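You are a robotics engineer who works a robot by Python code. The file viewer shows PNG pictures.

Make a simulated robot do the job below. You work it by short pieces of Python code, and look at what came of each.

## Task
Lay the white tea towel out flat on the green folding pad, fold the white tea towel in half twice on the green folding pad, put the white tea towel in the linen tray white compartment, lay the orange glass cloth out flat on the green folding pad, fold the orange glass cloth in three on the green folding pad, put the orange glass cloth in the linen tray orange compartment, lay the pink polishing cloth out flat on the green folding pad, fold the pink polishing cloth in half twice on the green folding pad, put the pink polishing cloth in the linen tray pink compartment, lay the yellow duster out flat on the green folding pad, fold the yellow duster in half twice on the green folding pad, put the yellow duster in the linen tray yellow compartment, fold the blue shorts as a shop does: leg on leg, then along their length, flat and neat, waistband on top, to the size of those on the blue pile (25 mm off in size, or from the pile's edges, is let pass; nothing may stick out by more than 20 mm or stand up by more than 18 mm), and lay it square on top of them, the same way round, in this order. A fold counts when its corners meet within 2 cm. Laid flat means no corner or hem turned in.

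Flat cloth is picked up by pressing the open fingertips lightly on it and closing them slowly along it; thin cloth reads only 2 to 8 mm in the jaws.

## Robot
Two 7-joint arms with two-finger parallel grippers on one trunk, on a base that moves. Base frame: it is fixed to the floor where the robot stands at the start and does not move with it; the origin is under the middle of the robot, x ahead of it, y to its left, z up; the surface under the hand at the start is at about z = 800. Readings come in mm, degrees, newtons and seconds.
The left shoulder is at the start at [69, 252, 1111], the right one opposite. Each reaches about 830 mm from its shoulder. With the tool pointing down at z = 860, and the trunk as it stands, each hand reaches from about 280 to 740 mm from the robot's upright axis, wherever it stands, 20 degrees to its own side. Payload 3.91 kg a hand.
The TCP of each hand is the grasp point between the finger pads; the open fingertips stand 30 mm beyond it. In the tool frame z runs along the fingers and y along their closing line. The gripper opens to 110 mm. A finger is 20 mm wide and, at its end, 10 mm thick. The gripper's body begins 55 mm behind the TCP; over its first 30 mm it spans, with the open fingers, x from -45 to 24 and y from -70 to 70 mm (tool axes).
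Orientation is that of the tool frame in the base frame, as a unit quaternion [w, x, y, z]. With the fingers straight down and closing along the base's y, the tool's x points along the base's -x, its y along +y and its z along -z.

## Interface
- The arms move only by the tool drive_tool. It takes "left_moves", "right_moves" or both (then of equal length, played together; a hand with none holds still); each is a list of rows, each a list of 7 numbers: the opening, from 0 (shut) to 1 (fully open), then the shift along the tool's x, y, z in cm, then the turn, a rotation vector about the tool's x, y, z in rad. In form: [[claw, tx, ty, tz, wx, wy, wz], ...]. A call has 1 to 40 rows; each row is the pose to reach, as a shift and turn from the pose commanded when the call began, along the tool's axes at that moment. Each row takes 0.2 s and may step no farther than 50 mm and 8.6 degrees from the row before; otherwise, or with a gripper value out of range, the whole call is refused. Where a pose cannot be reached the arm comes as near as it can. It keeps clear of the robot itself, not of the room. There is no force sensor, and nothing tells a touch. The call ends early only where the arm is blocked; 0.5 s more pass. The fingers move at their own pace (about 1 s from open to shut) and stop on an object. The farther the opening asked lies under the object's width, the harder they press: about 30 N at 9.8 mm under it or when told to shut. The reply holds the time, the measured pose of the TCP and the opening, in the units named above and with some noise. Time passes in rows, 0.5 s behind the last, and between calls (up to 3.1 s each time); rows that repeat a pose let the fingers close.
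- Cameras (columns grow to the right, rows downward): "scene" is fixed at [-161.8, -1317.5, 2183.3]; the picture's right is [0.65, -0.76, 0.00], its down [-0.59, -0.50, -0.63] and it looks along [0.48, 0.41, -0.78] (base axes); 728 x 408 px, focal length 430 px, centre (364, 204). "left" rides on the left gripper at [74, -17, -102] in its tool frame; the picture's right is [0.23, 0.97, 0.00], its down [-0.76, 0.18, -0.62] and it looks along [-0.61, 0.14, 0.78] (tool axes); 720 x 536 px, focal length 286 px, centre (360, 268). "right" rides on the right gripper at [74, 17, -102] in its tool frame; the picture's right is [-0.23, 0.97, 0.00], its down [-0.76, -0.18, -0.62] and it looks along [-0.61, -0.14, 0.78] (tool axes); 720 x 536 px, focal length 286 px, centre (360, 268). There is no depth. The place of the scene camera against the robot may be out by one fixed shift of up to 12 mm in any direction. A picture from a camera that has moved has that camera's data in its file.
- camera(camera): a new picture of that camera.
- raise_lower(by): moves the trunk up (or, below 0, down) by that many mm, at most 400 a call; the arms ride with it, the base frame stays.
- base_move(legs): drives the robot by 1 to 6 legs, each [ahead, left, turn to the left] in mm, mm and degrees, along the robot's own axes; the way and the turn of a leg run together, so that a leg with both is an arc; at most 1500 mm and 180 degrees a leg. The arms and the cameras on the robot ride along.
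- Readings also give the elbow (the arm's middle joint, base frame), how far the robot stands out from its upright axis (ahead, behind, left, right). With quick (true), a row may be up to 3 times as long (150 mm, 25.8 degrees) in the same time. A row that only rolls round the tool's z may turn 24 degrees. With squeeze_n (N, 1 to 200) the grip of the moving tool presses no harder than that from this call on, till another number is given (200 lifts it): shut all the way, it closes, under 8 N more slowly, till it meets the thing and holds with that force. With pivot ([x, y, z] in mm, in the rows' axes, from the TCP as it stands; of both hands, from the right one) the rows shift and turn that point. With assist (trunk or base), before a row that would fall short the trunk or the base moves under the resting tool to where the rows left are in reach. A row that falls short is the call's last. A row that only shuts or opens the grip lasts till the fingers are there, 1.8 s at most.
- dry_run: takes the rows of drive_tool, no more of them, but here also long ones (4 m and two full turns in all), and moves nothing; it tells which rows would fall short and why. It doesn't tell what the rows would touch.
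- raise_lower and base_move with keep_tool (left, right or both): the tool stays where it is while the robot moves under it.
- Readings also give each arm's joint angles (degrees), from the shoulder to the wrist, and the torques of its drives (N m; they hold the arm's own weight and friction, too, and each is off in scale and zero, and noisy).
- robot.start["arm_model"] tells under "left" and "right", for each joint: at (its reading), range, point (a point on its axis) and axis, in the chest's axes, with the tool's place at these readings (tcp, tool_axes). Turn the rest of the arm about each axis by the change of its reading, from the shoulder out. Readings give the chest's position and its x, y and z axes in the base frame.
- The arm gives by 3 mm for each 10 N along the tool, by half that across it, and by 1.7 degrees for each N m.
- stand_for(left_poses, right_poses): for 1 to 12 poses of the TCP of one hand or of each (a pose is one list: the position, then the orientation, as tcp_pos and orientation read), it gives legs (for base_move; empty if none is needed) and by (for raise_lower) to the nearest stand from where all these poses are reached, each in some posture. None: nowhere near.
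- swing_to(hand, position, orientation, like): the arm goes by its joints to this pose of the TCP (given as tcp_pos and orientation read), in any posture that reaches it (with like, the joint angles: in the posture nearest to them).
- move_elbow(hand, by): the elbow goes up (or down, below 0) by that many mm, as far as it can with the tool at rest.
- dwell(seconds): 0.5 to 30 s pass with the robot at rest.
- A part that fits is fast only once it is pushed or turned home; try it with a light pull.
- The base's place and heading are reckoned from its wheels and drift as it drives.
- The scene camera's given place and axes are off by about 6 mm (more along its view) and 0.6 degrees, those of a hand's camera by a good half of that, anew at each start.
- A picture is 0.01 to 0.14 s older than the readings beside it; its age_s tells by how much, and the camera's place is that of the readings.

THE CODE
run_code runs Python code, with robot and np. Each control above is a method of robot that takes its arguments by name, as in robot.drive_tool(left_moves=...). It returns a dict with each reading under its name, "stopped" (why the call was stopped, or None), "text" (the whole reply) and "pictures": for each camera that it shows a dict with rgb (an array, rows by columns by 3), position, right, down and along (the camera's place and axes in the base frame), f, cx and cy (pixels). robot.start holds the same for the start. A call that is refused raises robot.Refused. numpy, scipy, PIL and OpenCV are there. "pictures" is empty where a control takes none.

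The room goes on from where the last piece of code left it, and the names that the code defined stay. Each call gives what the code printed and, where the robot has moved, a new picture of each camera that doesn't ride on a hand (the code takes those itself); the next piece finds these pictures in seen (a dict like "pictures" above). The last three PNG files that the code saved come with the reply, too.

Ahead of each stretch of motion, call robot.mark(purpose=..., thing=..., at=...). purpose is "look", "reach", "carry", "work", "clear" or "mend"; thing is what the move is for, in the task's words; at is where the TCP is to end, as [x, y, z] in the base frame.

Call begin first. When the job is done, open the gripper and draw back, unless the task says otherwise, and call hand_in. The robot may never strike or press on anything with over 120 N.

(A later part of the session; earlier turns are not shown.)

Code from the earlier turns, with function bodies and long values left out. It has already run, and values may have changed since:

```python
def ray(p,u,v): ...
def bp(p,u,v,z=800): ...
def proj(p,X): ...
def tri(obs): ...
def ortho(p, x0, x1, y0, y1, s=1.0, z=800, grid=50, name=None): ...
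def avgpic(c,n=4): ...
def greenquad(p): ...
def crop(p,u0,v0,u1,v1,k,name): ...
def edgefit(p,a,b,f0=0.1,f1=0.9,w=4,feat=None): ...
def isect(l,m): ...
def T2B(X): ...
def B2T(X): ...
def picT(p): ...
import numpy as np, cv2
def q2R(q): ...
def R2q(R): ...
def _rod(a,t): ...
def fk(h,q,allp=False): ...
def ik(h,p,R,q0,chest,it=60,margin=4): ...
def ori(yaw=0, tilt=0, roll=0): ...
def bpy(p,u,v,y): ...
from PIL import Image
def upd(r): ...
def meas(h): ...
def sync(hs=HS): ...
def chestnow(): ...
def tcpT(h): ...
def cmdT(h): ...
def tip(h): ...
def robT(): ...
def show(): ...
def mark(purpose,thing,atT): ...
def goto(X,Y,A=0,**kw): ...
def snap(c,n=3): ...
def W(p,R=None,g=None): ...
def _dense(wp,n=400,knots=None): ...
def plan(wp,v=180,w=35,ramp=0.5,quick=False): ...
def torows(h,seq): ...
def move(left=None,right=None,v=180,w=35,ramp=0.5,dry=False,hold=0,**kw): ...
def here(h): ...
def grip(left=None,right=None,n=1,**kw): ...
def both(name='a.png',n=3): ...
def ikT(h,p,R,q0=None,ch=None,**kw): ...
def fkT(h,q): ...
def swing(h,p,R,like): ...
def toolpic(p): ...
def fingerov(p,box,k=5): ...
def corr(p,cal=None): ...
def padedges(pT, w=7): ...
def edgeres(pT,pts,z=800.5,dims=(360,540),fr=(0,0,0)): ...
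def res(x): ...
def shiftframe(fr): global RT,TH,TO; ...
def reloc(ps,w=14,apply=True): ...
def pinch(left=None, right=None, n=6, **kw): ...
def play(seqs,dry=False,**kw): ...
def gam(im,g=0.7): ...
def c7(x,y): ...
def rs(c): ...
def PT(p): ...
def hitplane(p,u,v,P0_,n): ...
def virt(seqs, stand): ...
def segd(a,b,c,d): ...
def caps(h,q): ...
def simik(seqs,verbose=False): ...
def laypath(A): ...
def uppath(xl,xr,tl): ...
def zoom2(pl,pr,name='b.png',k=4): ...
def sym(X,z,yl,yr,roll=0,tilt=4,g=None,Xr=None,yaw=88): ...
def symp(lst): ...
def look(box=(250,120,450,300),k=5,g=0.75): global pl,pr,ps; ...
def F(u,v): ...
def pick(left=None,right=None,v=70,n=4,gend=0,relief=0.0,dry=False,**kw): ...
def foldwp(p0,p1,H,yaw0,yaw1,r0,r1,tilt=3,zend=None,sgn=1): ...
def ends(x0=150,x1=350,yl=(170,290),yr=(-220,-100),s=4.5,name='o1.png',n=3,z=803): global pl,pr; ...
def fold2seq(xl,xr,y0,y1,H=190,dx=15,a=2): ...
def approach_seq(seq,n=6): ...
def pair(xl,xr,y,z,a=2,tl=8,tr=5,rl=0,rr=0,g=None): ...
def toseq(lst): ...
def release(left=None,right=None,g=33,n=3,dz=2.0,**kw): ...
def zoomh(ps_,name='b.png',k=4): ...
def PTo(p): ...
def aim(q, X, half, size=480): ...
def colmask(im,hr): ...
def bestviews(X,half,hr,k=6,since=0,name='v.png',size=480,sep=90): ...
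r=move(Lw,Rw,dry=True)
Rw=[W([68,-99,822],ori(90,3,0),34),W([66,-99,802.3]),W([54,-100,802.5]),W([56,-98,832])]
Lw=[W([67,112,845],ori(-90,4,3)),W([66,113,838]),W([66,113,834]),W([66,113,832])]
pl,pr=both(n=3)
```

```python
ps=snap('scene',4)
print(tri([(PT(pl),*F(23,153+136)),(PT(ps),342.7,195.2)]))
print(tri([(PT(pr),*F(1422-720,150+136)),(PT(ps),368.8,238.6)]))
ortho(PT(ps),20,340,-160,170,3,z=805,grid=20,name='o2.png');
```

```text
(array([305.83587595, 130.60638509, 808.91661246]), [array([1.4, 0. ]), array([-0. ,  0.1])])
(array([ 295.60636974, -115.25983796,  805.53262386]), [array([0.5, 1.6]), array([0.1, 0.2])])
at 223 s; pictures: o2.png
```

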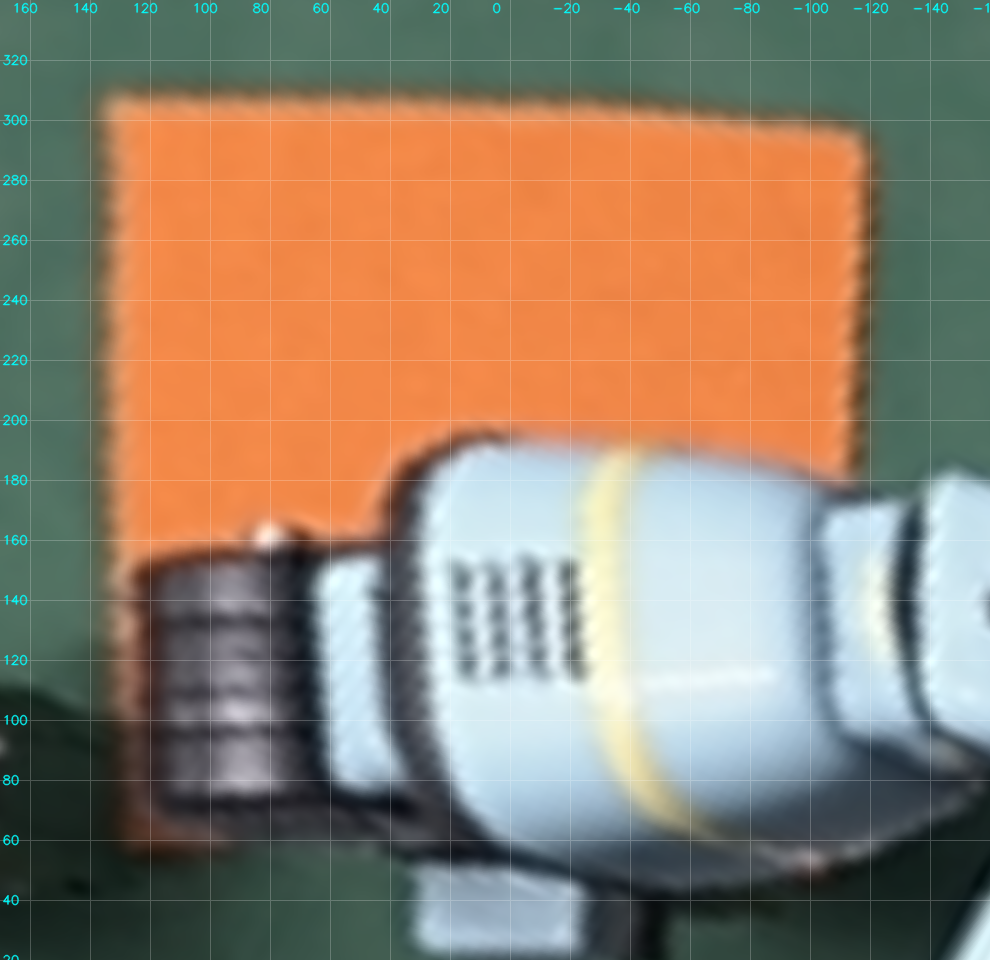

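```python
def pick(left=None,right=None,v=70,n=5,gend=0,relief=0.0,shl=(0,0),shr=(0,0),dry=False,**kw):
    wp={h:x for h,x in(('left',left),('right',right)) if x is not None}
    s=plan(wp,v,35,0.5)
    for h in s:
        p,R,g=s[h][-1]; d=np.array([*(shl if h=='left' else shr),relief])
        s[h]+=[(p,R,g)]+[(p+d*(i+1)/n,R,g+(gend-g)*(i+1)/n) for i in range(n)]
    return play(s,dry,**kw)
mark('reach','orange glass cloth',[66,-91,832])
pick([W([65,113,800.5],ori(-90,3,4),34)],[W([55,-90,800.5],ori(88,3,-4),34)],shl=(12,0),shr=(12,0),relief=1.5,v=50); show()
p1,p2=snap('left',1),snap('right',1); zoomh([p1,p2],'a.png')
mark('work','orange glass cloth',[80,-92,858])
move([W([89,114,828],ori(-90,3,0))],[W([79,-91,828],ori(88,3,0))],v=70); show()
pl,pr=snap('left',2),snap('right',2); zoomh([pl,pr],'b.png')
```

```text
left tip [ 78.2 112.7 805.4] err [ 1.1 -0.4  3.4] ang 0.5 gap 3.2 q [102  37 -90 125  69 -87  -2]
right tip [ 67.5 -88.2 806.8] err [0.3 1.9 4.8] ang 0.4 gap 7.3 q [ 113   32 -102  126   72  -79    8]
robot [-3.153e+02 -0.000e+00  2.000e-01] chest 1126.1 t 226.2 stopped None
left tip [ 91.5 114.1 827. ] err [ 2.5 -0.1 -1. ] ang 0.4 gap 3.0 q [104  36 -86 121  78 -89  -6]
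right tip [ 79.6 -90.5 829. ] err [0.6 0.4 1. ] ang 0.1 gap 3.1 q [ 116   33 -100  122   82  -79    2]
robot [-3.154e+02 -1.000e-01  2.000e-01] chest 1123.4 t 227.7 stopped None
at 228 s; pictures: scene, a.png, b.png
```

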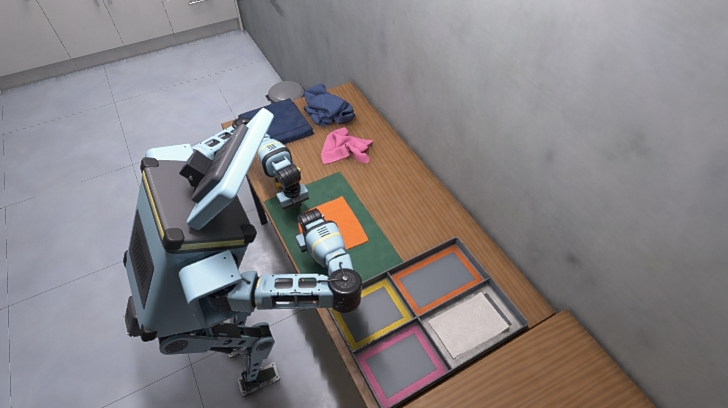

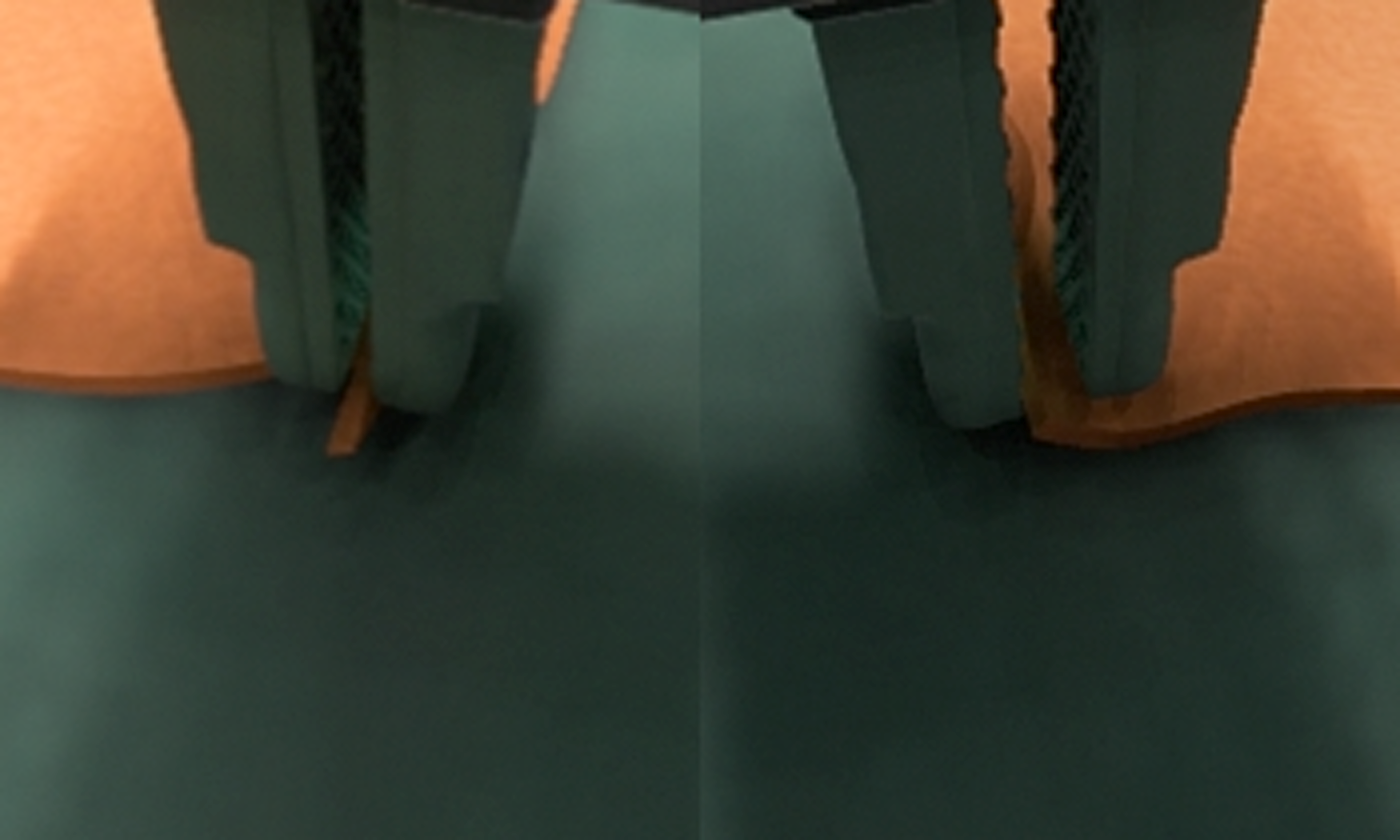

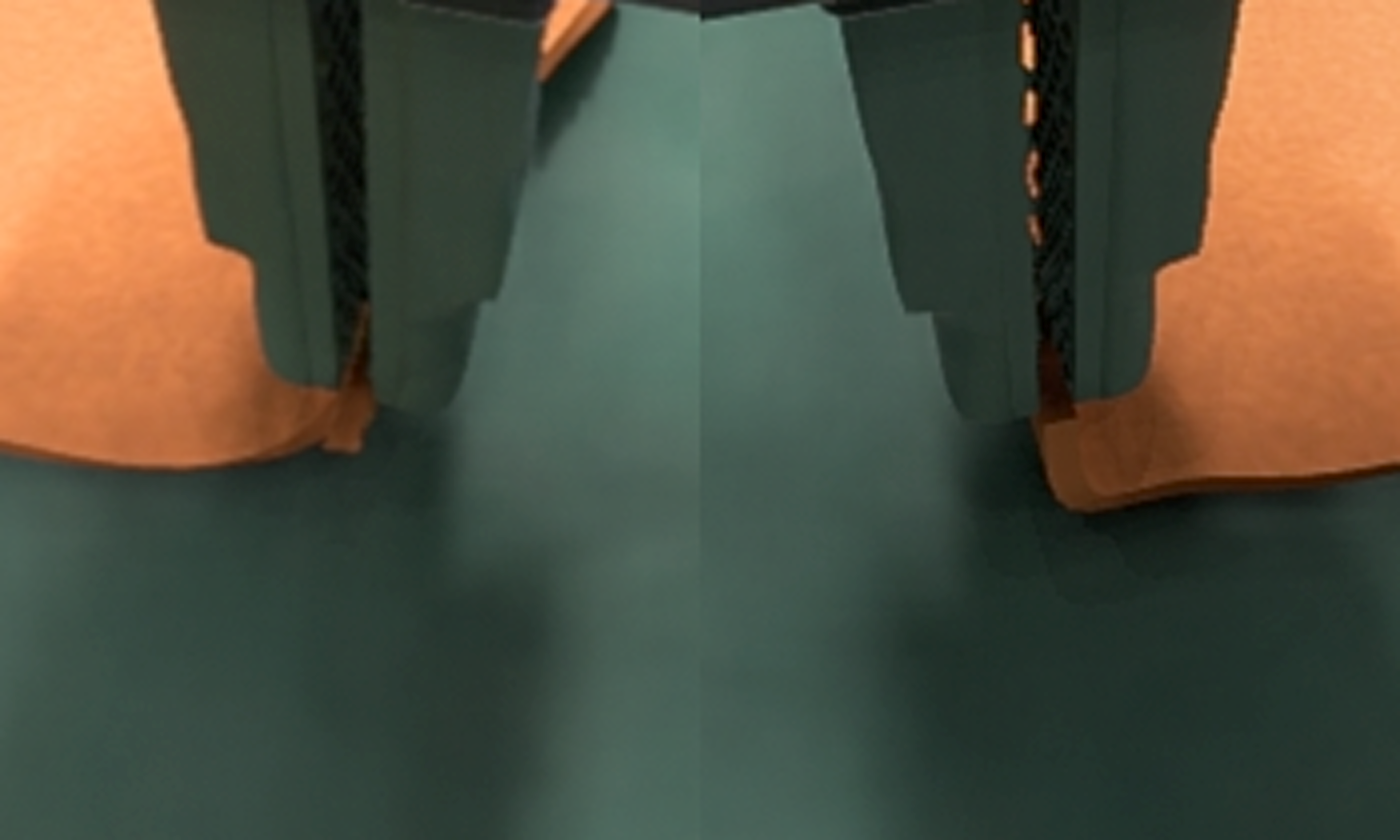

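```python
Lw=[W([118,115,860],ori(-90,3,-3)),W([148,115,868],ori(-90,3,-8)),W([182,116,848],ori(-91,3,-14)),W([203,116,820],ori(-92,3,-20))]
Rw=[W([110,-93,860],ori(88,3,3)),W([142,-94,868],ori(88,3,8)),W([178,-95,848],ori(88,3,14)),W([199,-95,820],ori(88,3,20))]
r=move(Lw,Rw,dry=True)
if 'every row' in r['text']:
    mark('work','orange glass cloth',[209,-95,848])
    move(Lw,Rw,v=100); show()
    ends(110,330,(50,170),(-160,-40),4.4,z=805); zoomh([pl,pr])
```

```text
DRY 8 every row is in reach
left tip [204.1 116.4 820.9] err [0.9 0.4 0.9] ang 0.5 gap 3.0 q [106  21 -84  74  95 -98 -40]
right tip [198.3 -94.6 820.4] err [-0.7  0.5  0.3] ang 0.2 gap 2.9 q [112  21 -94  75 104 -90 -35]
robot [-3.154e+02 -1.000e-01  2.000e-01] chest 1124.3 t 230.3 stopped None
at 230 s; pictures: scene, o1.png, b.png
```

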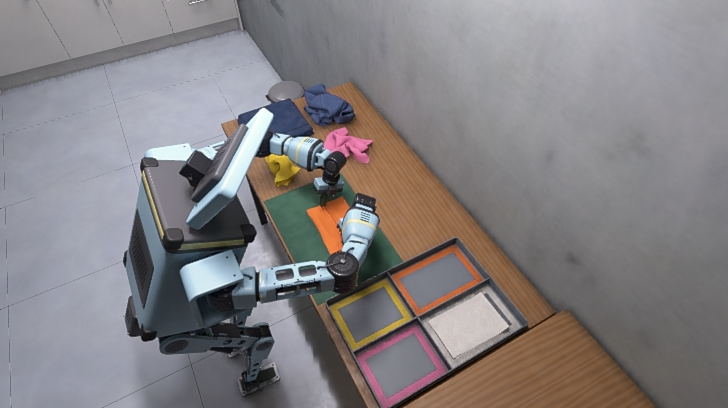

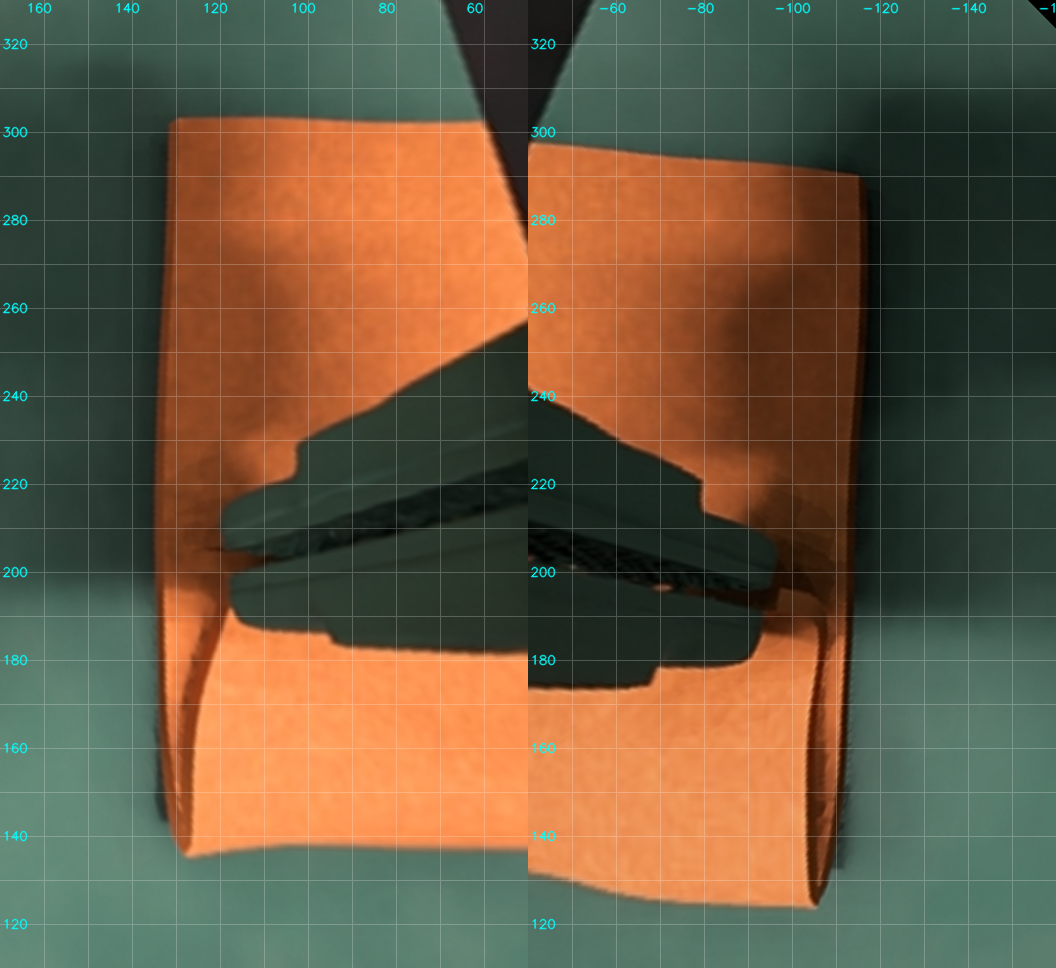

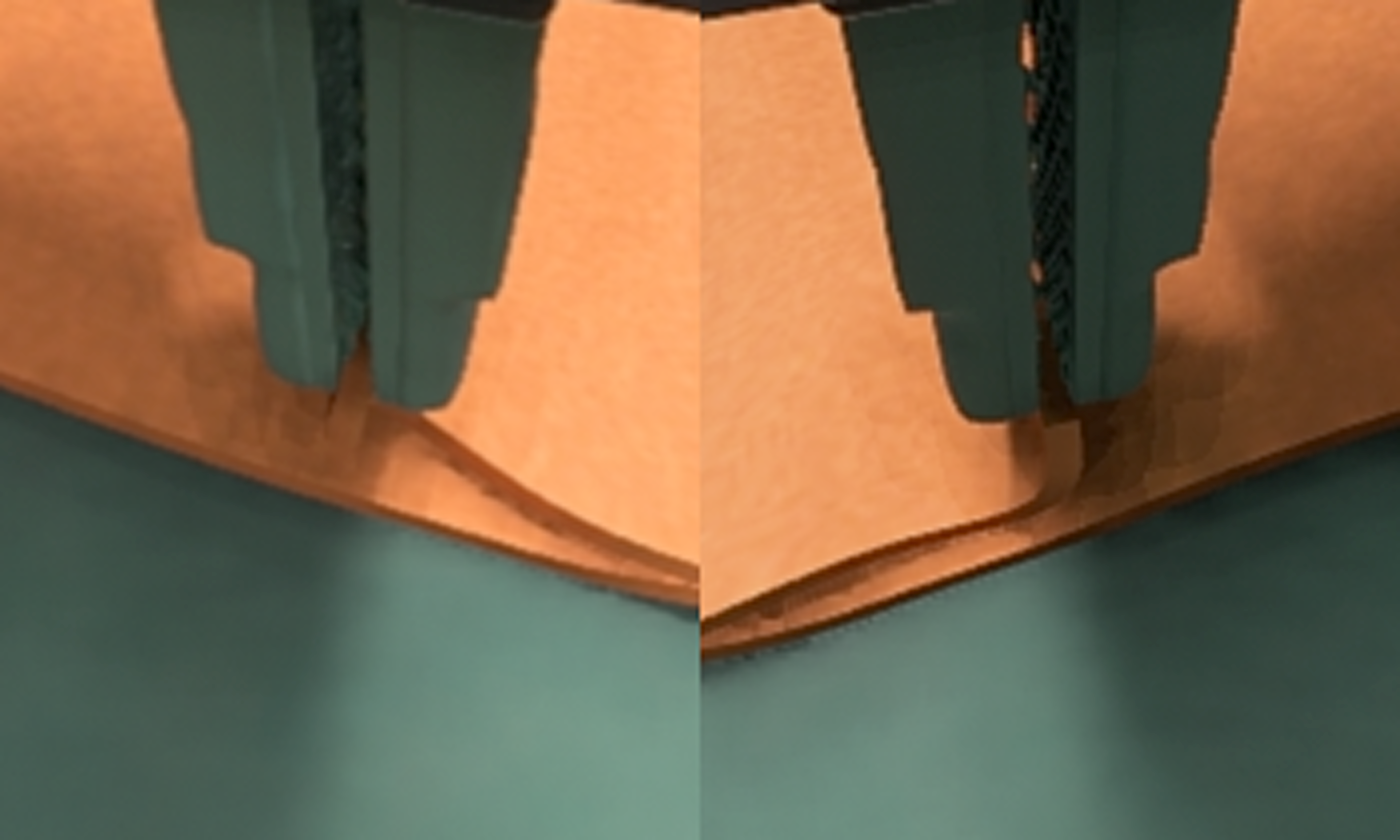

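```python
mark('clear','orange glass cloth',[286,-102,885])
release((14,2),(12,-1),g=36,dz=-3)
pL,RL=here('left');pR,RR=here('right')
move([W(pL+[12,0,14],ori(-91,3,-12)),W([292,117,850],ori(-90,4,-3),34)],[W(pR+[12,0,14],ori(88,3,12)),W([282,-102,850],ori(86,4,3),34)],v=110); show()
ends(110,330,(50,170),(-160,-40),4.4,z=806); zoomh([pl,pr]); Image.fromarray(np.hstack([pl['rgb'][::-1,::-1],pr['rgb'][::-1,::-1]])).save('a.png')
```

```text
left tip [293.1 117.6 851.5] err [1.  0.6 1.5] ang 0.3 gap 34.5 q [110  19 -83  67  86 -90 -43]
right tip [ 283.1 -102.2  850.3] err [ 1.1 -0.1  0.3] ang 0.2 gap 34.5 q [117  20 -95  71  95 -83 -36]
robot [-3.154e+02 -1.000e-01  2.000e-01] chest 1123.4 t 233.2 stopped None
at 233 s; pictures: scene, o1.png, b.png, a.png
```

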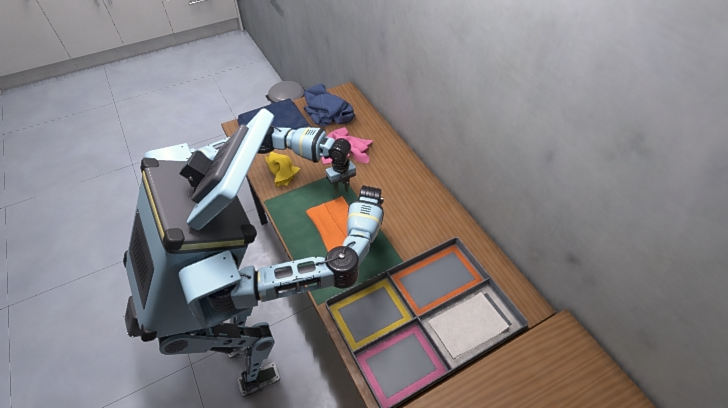

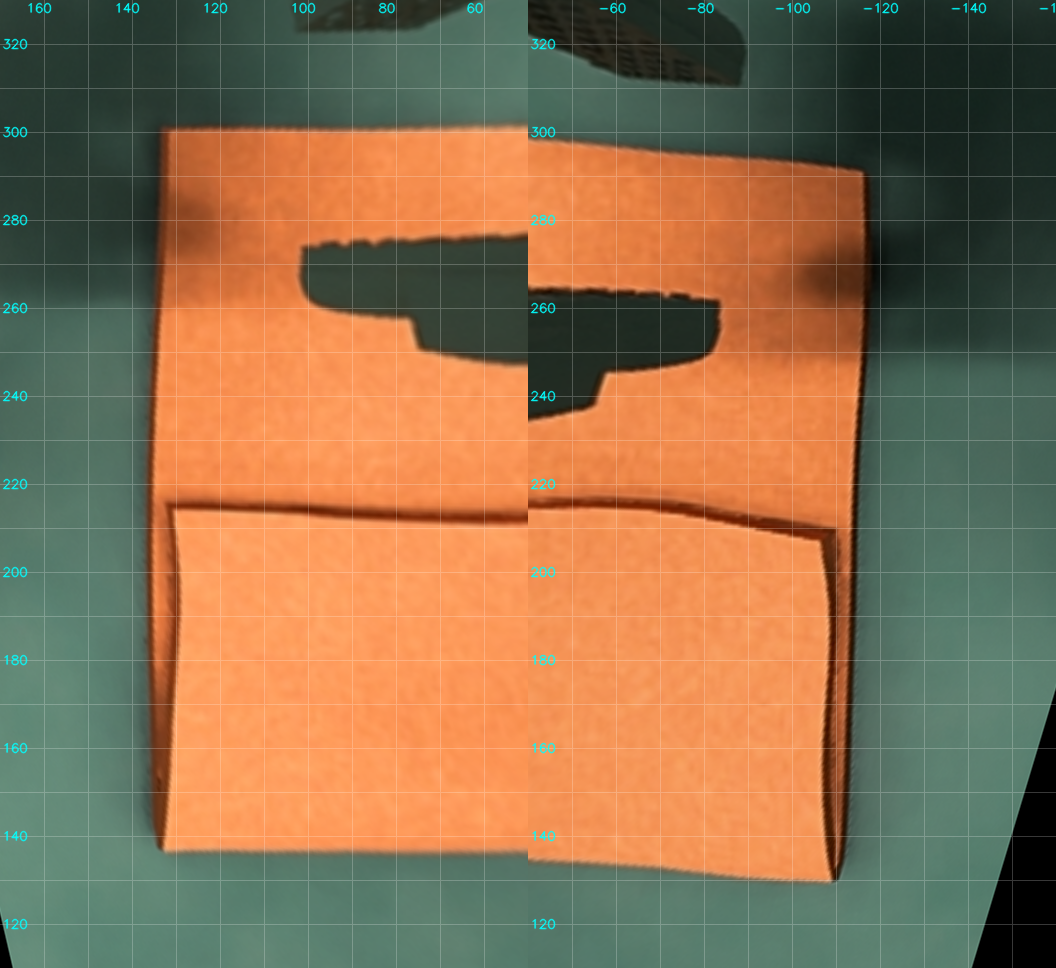

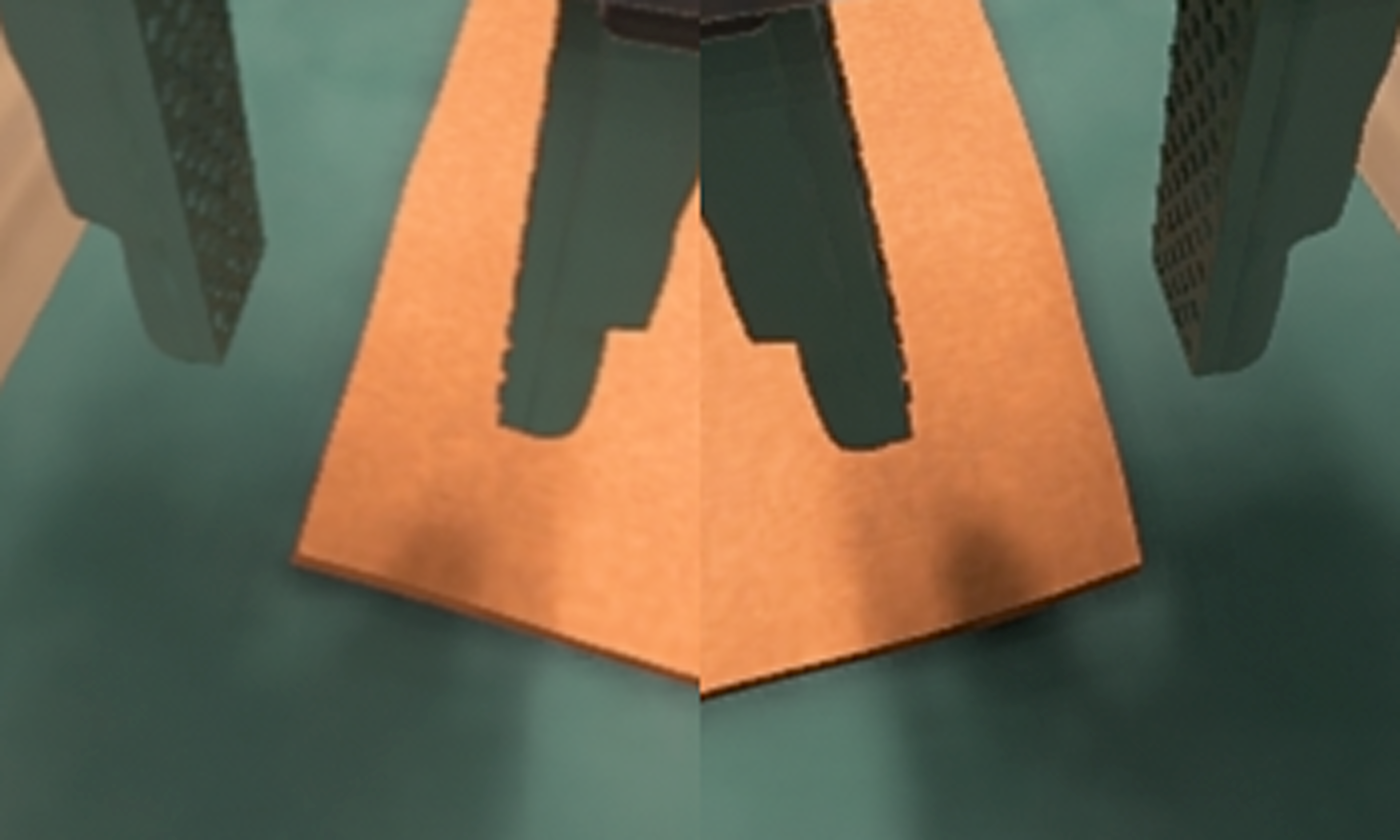

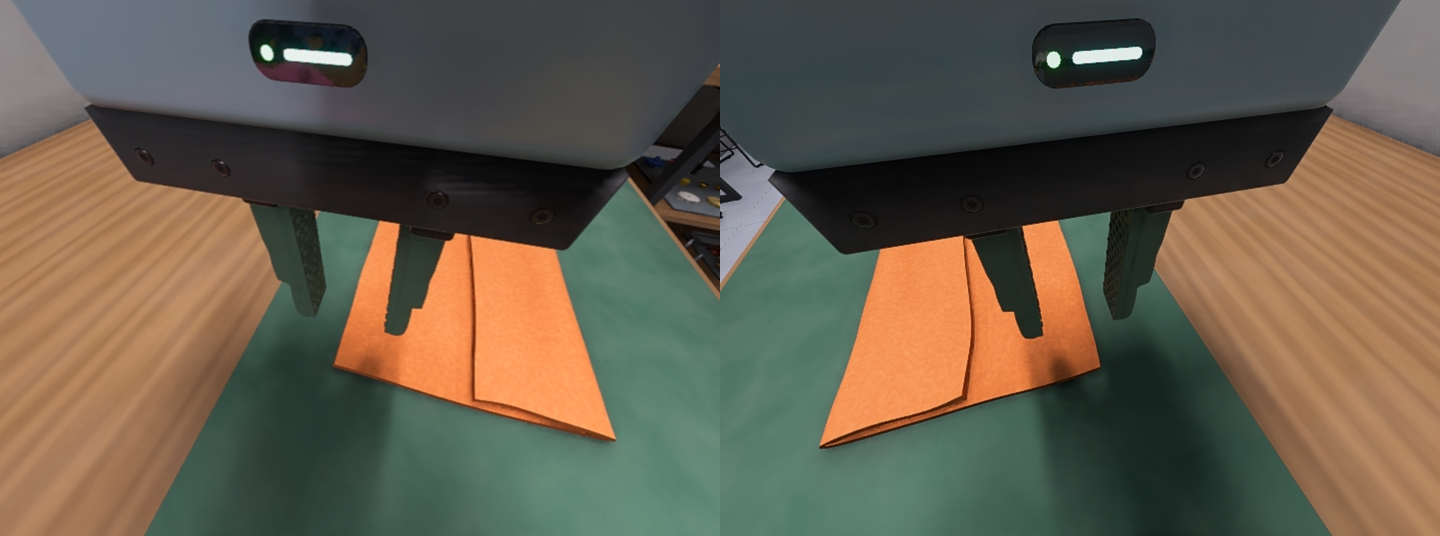

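```python
mark('reach','orange glass cloth',[278,-102,832])
pick([W([296,118,818],ori(-90,3,-4),34),W([296,118,801])],[W([288,-102,818],ori(86,3,4),34),W([288,-102,801])],shl=(-12,0),shr=(-12,0),relief=1.5,v=60); show()
p1,p2=snap('left',1),snap('right',1); zoomh([p1,p2],'a.png')
mark('work','orange glass cloth',[268,-102,858])
move([W([273,118,828],ori(-90,3,0))],[W([265,-102,828],ori(87,3,0))],v=70); show()
pl,pr=snap('left',2),snap('right',2); zoomh([pl,pr],'b.png')
```

```text
left tip [285.8 117.5 805.1] err [ 1.7 -0.5  2.6] ang 0.3 gap 6.6 q [107  19 -86  66  84 -86 -43]
right tip [ 276.6 -100.6  805.3] err [0.5 1.5 2.8] ang 0.3 gap 5.6 q [112  19 -96  69  92 -81 -36]
robot [-3.154e+02 -1.000e-01  2.000e-01] chest 1125.1 t 236.2 stopped None
left tip [274.7 119.9 829.3] err [1.8 1.8 1.3] ang 0.3 gap 2.8 q [108  23 -85  76  82 -87 -37]
right tip [ 264.4 -100.2  829.3] err [-0.6  1.9  1.3] ang 0.3 gap 2.5 q [116  23 -97  79  90 -79 -30]
robot [-3.154e+02 -1.000e-01  2.000e-01] chest 1123.3 t 237.6 stopped None
at 238 s; pictures: scene, a.png, b.png
```

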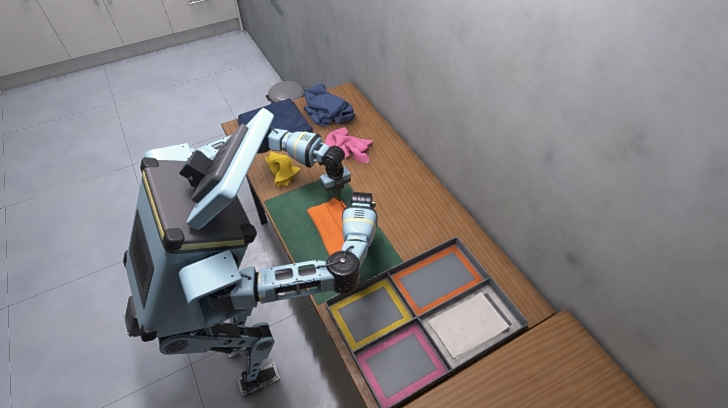

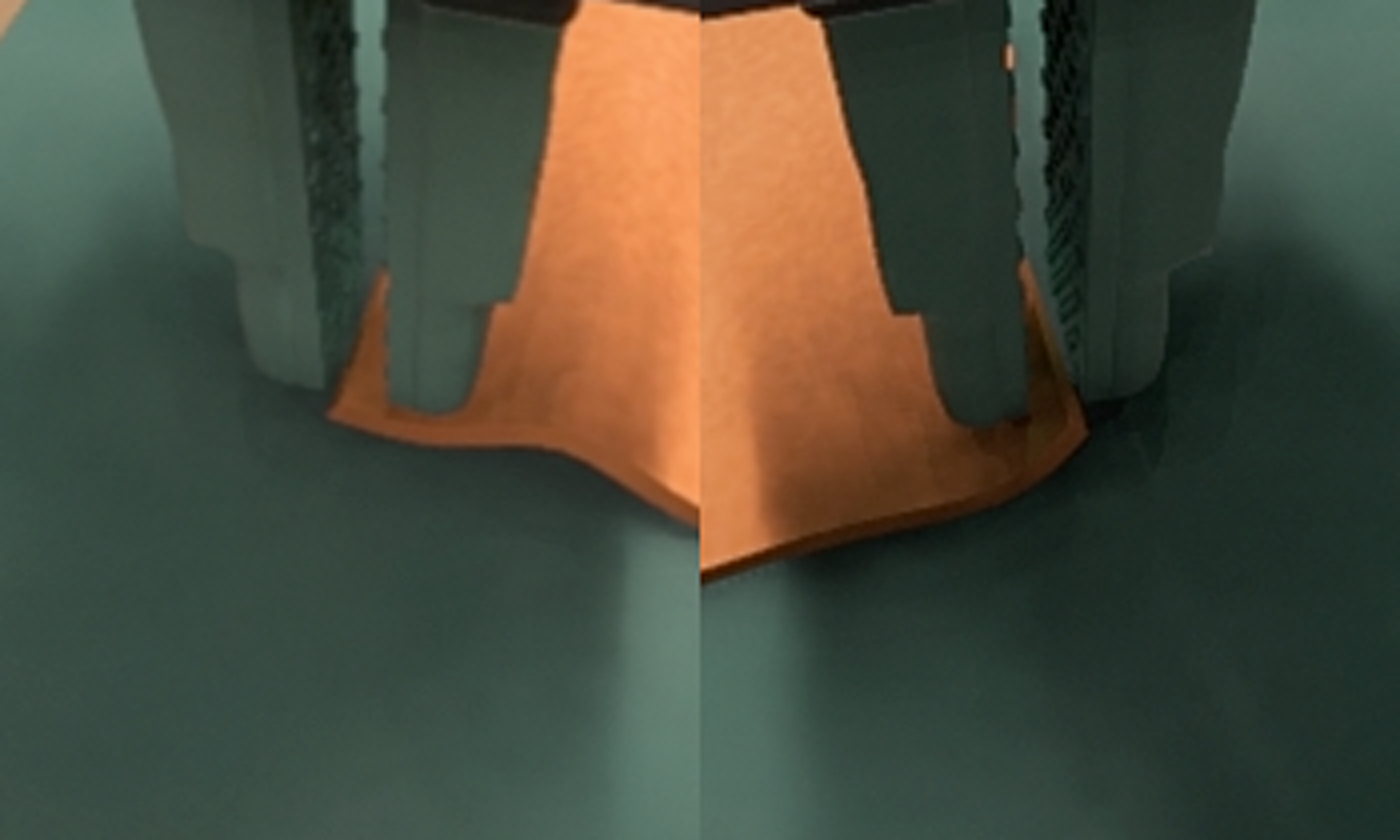

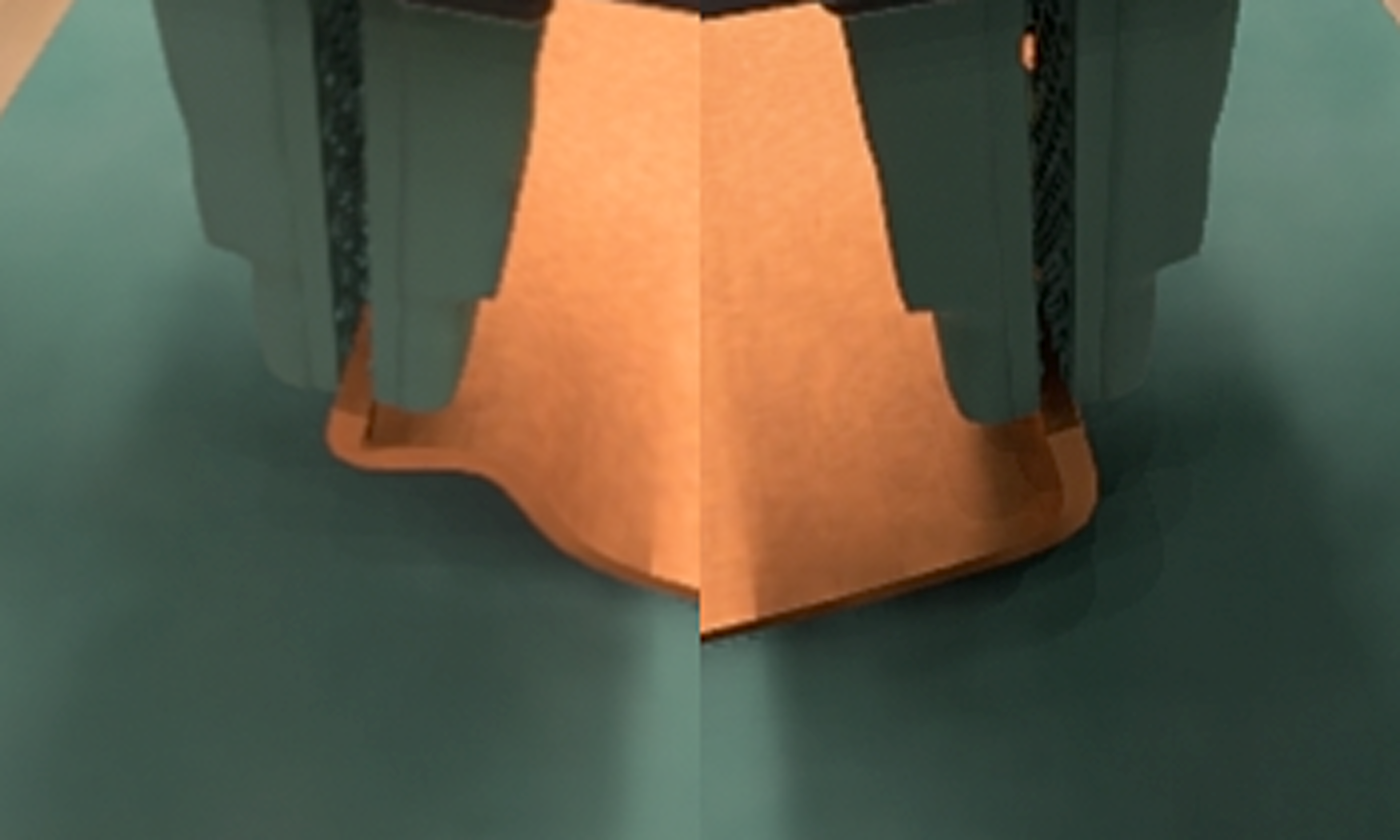

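```python
Lw=[W([246,118,858],ori(-90,3,3)),W([215,118,870],ori(-90,3,8)),W([176,118,852],ori(-90,3,14)),W([150,118,826],ori(-90,3,20))]
Rw=[W([238,-101,858],ori(88,3,-3)),W([208,-100,870],ori(88,3,-8)),W([169,-99,852],ori(88,3,-14)),W([143,-99,826],ori(88,3,-20))]
r=move(Lw,Rw,dry=True)
if 'every row' in r['text']:
    mark('work','orange glass cloth',[133,-99,854])
    move(Lw,Rw,v=100); show()
    ends(100,260,(60,170),(-150,-40),6,z=810); zoomh([pl,pr])
```

```text
DRY 8 every row is in reach
left tip [152.2 118.4 826.3] err [2.2 0.3 0.3] ang 0.3 gap 2.8 q [105  37 -91 123  56 -85  -2]
right tip [144.2 -98.8 825.1] err [ 1.3  0.1 -0.9] ang 0.2 gap 2.5 q [ 118   33 -104  124   60  -77    9]
robot [-3.154e+02 -1.000e-01  2.000e-01] chest 1123.2 t 240.3 stopped None
at 240 s; pictures: scene, o1.png, b.png
```

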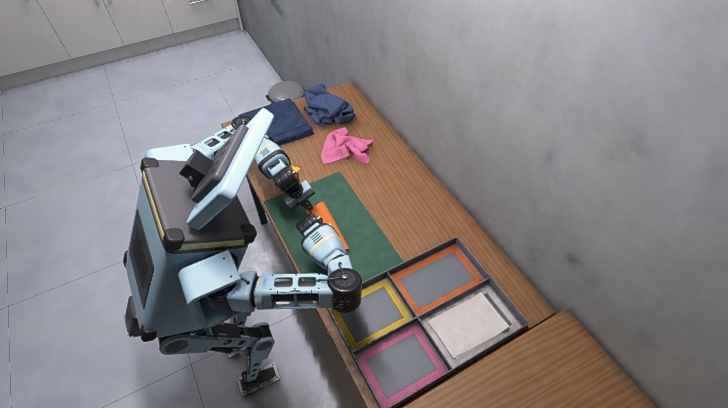

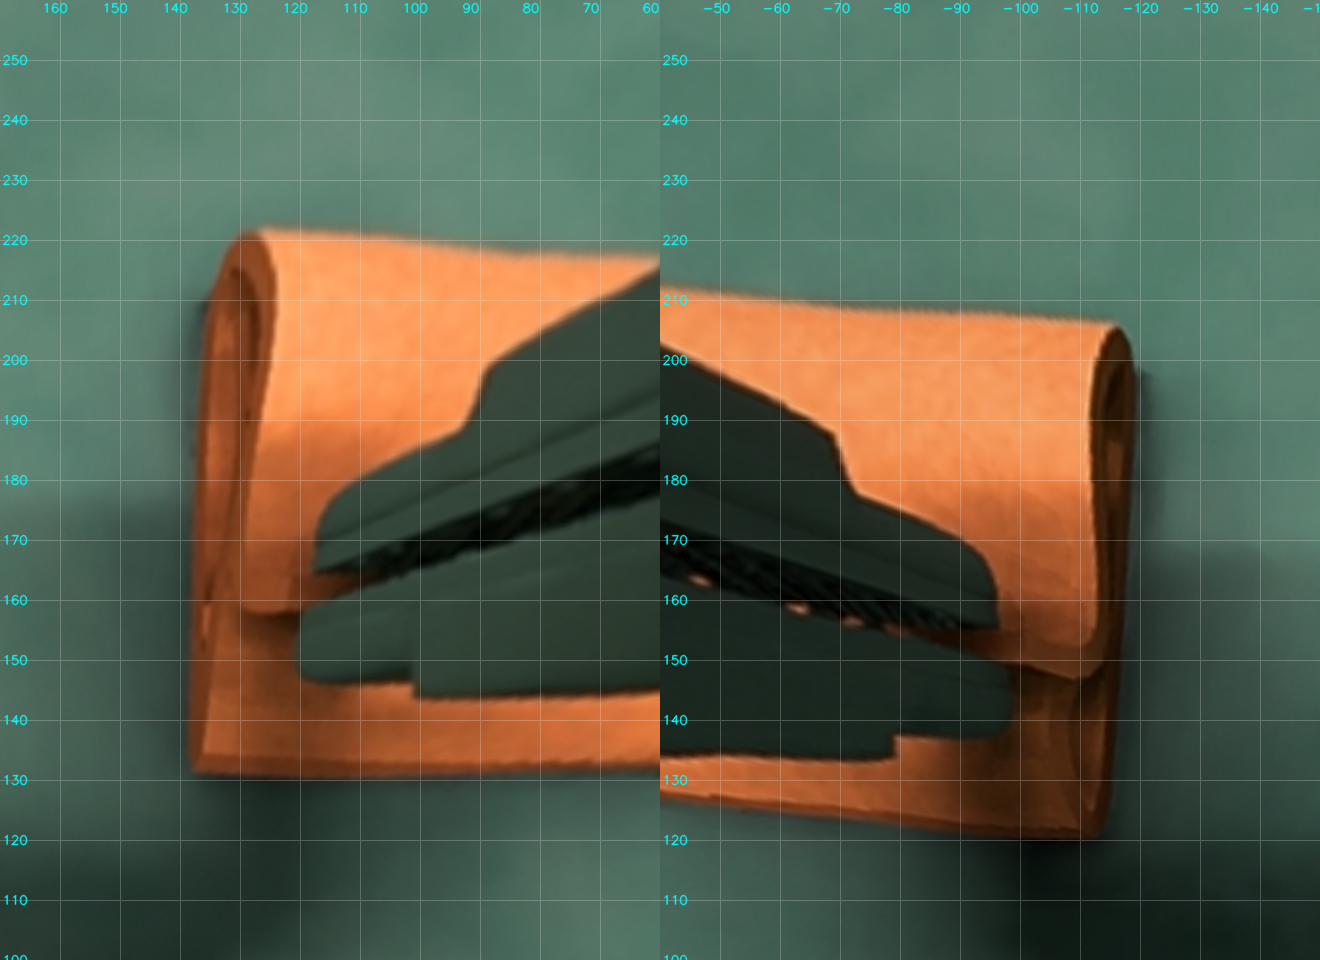

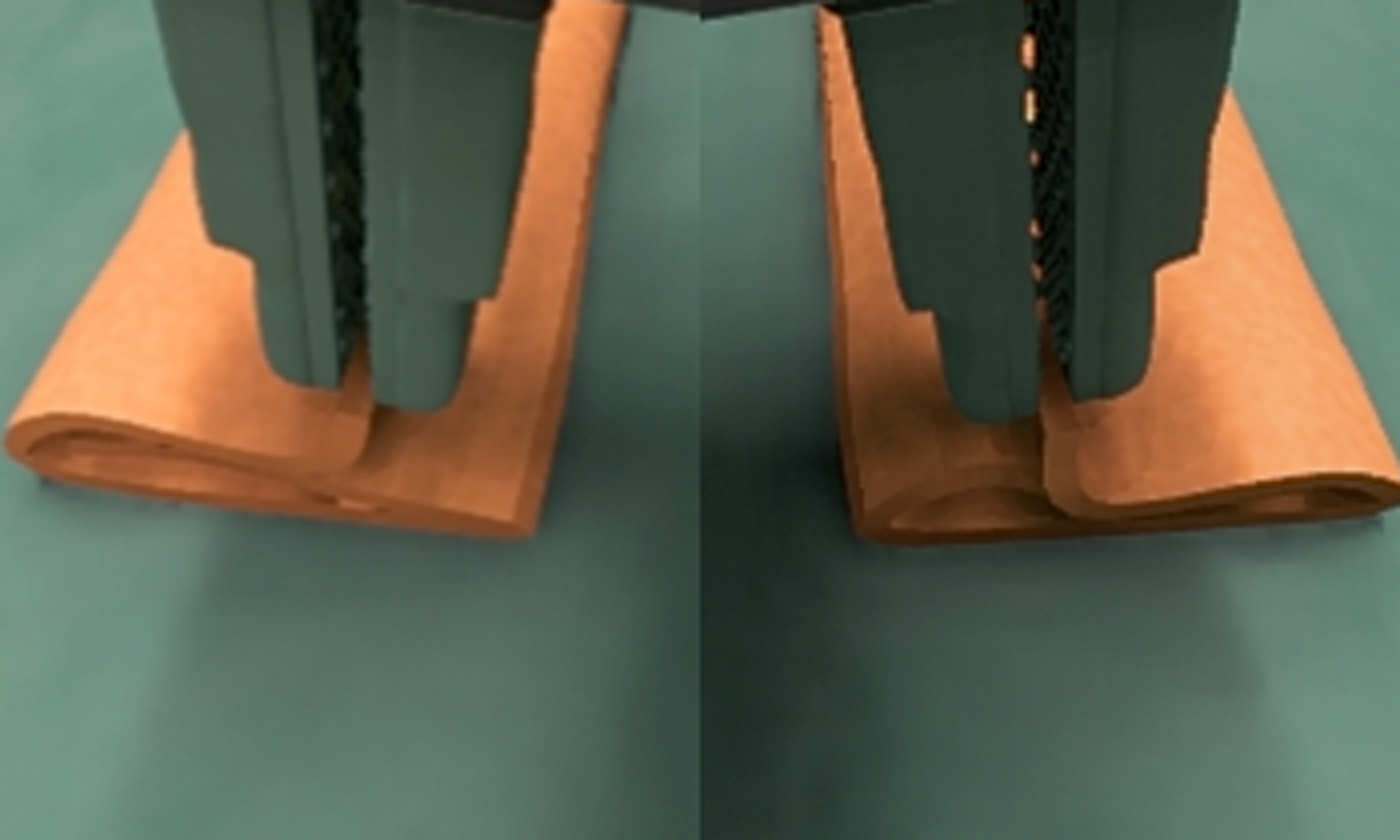

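```python
mark('clear','orange glass cloth',[150,-99,900])
release((-12,1),(-12,0),g=34,dz=-2)
move([W([140,118,840],ori(-90,3,12)),W([160,120,880],ori(-90,3,0))],[W([132,-99,840],ori(88,3,-12)),W([150,-103,880],ori(88,3,0))],v=100); show()
ends(100,260,(60,170),(-150,-40),6,z=812); zoomh([pl,pr]); Image.fromarray(np.hstack([pl['rgb'][::-1,::-1],pr['rgb'][::-1,::-1]])).save('a.png')
```

```text
left tip [160.3 120.  880.4] err [0.3 0.1 0.4] ang 0.2 gap 33.9 q [112  34 -83 108  86 -92 -17]
right tip [ 152.  -101.   880.6] err [2.  2.  0.6] ang 0.1 gap 33.7 q [123  33 -97 109  92 -82 -11]
robot [-3.154e+02 -1.000e-01  2.000e-01] chest 1121.3 t 243.1 stopped None
at 243 s; pictures: scene, o1.png, b.png, a.png
```

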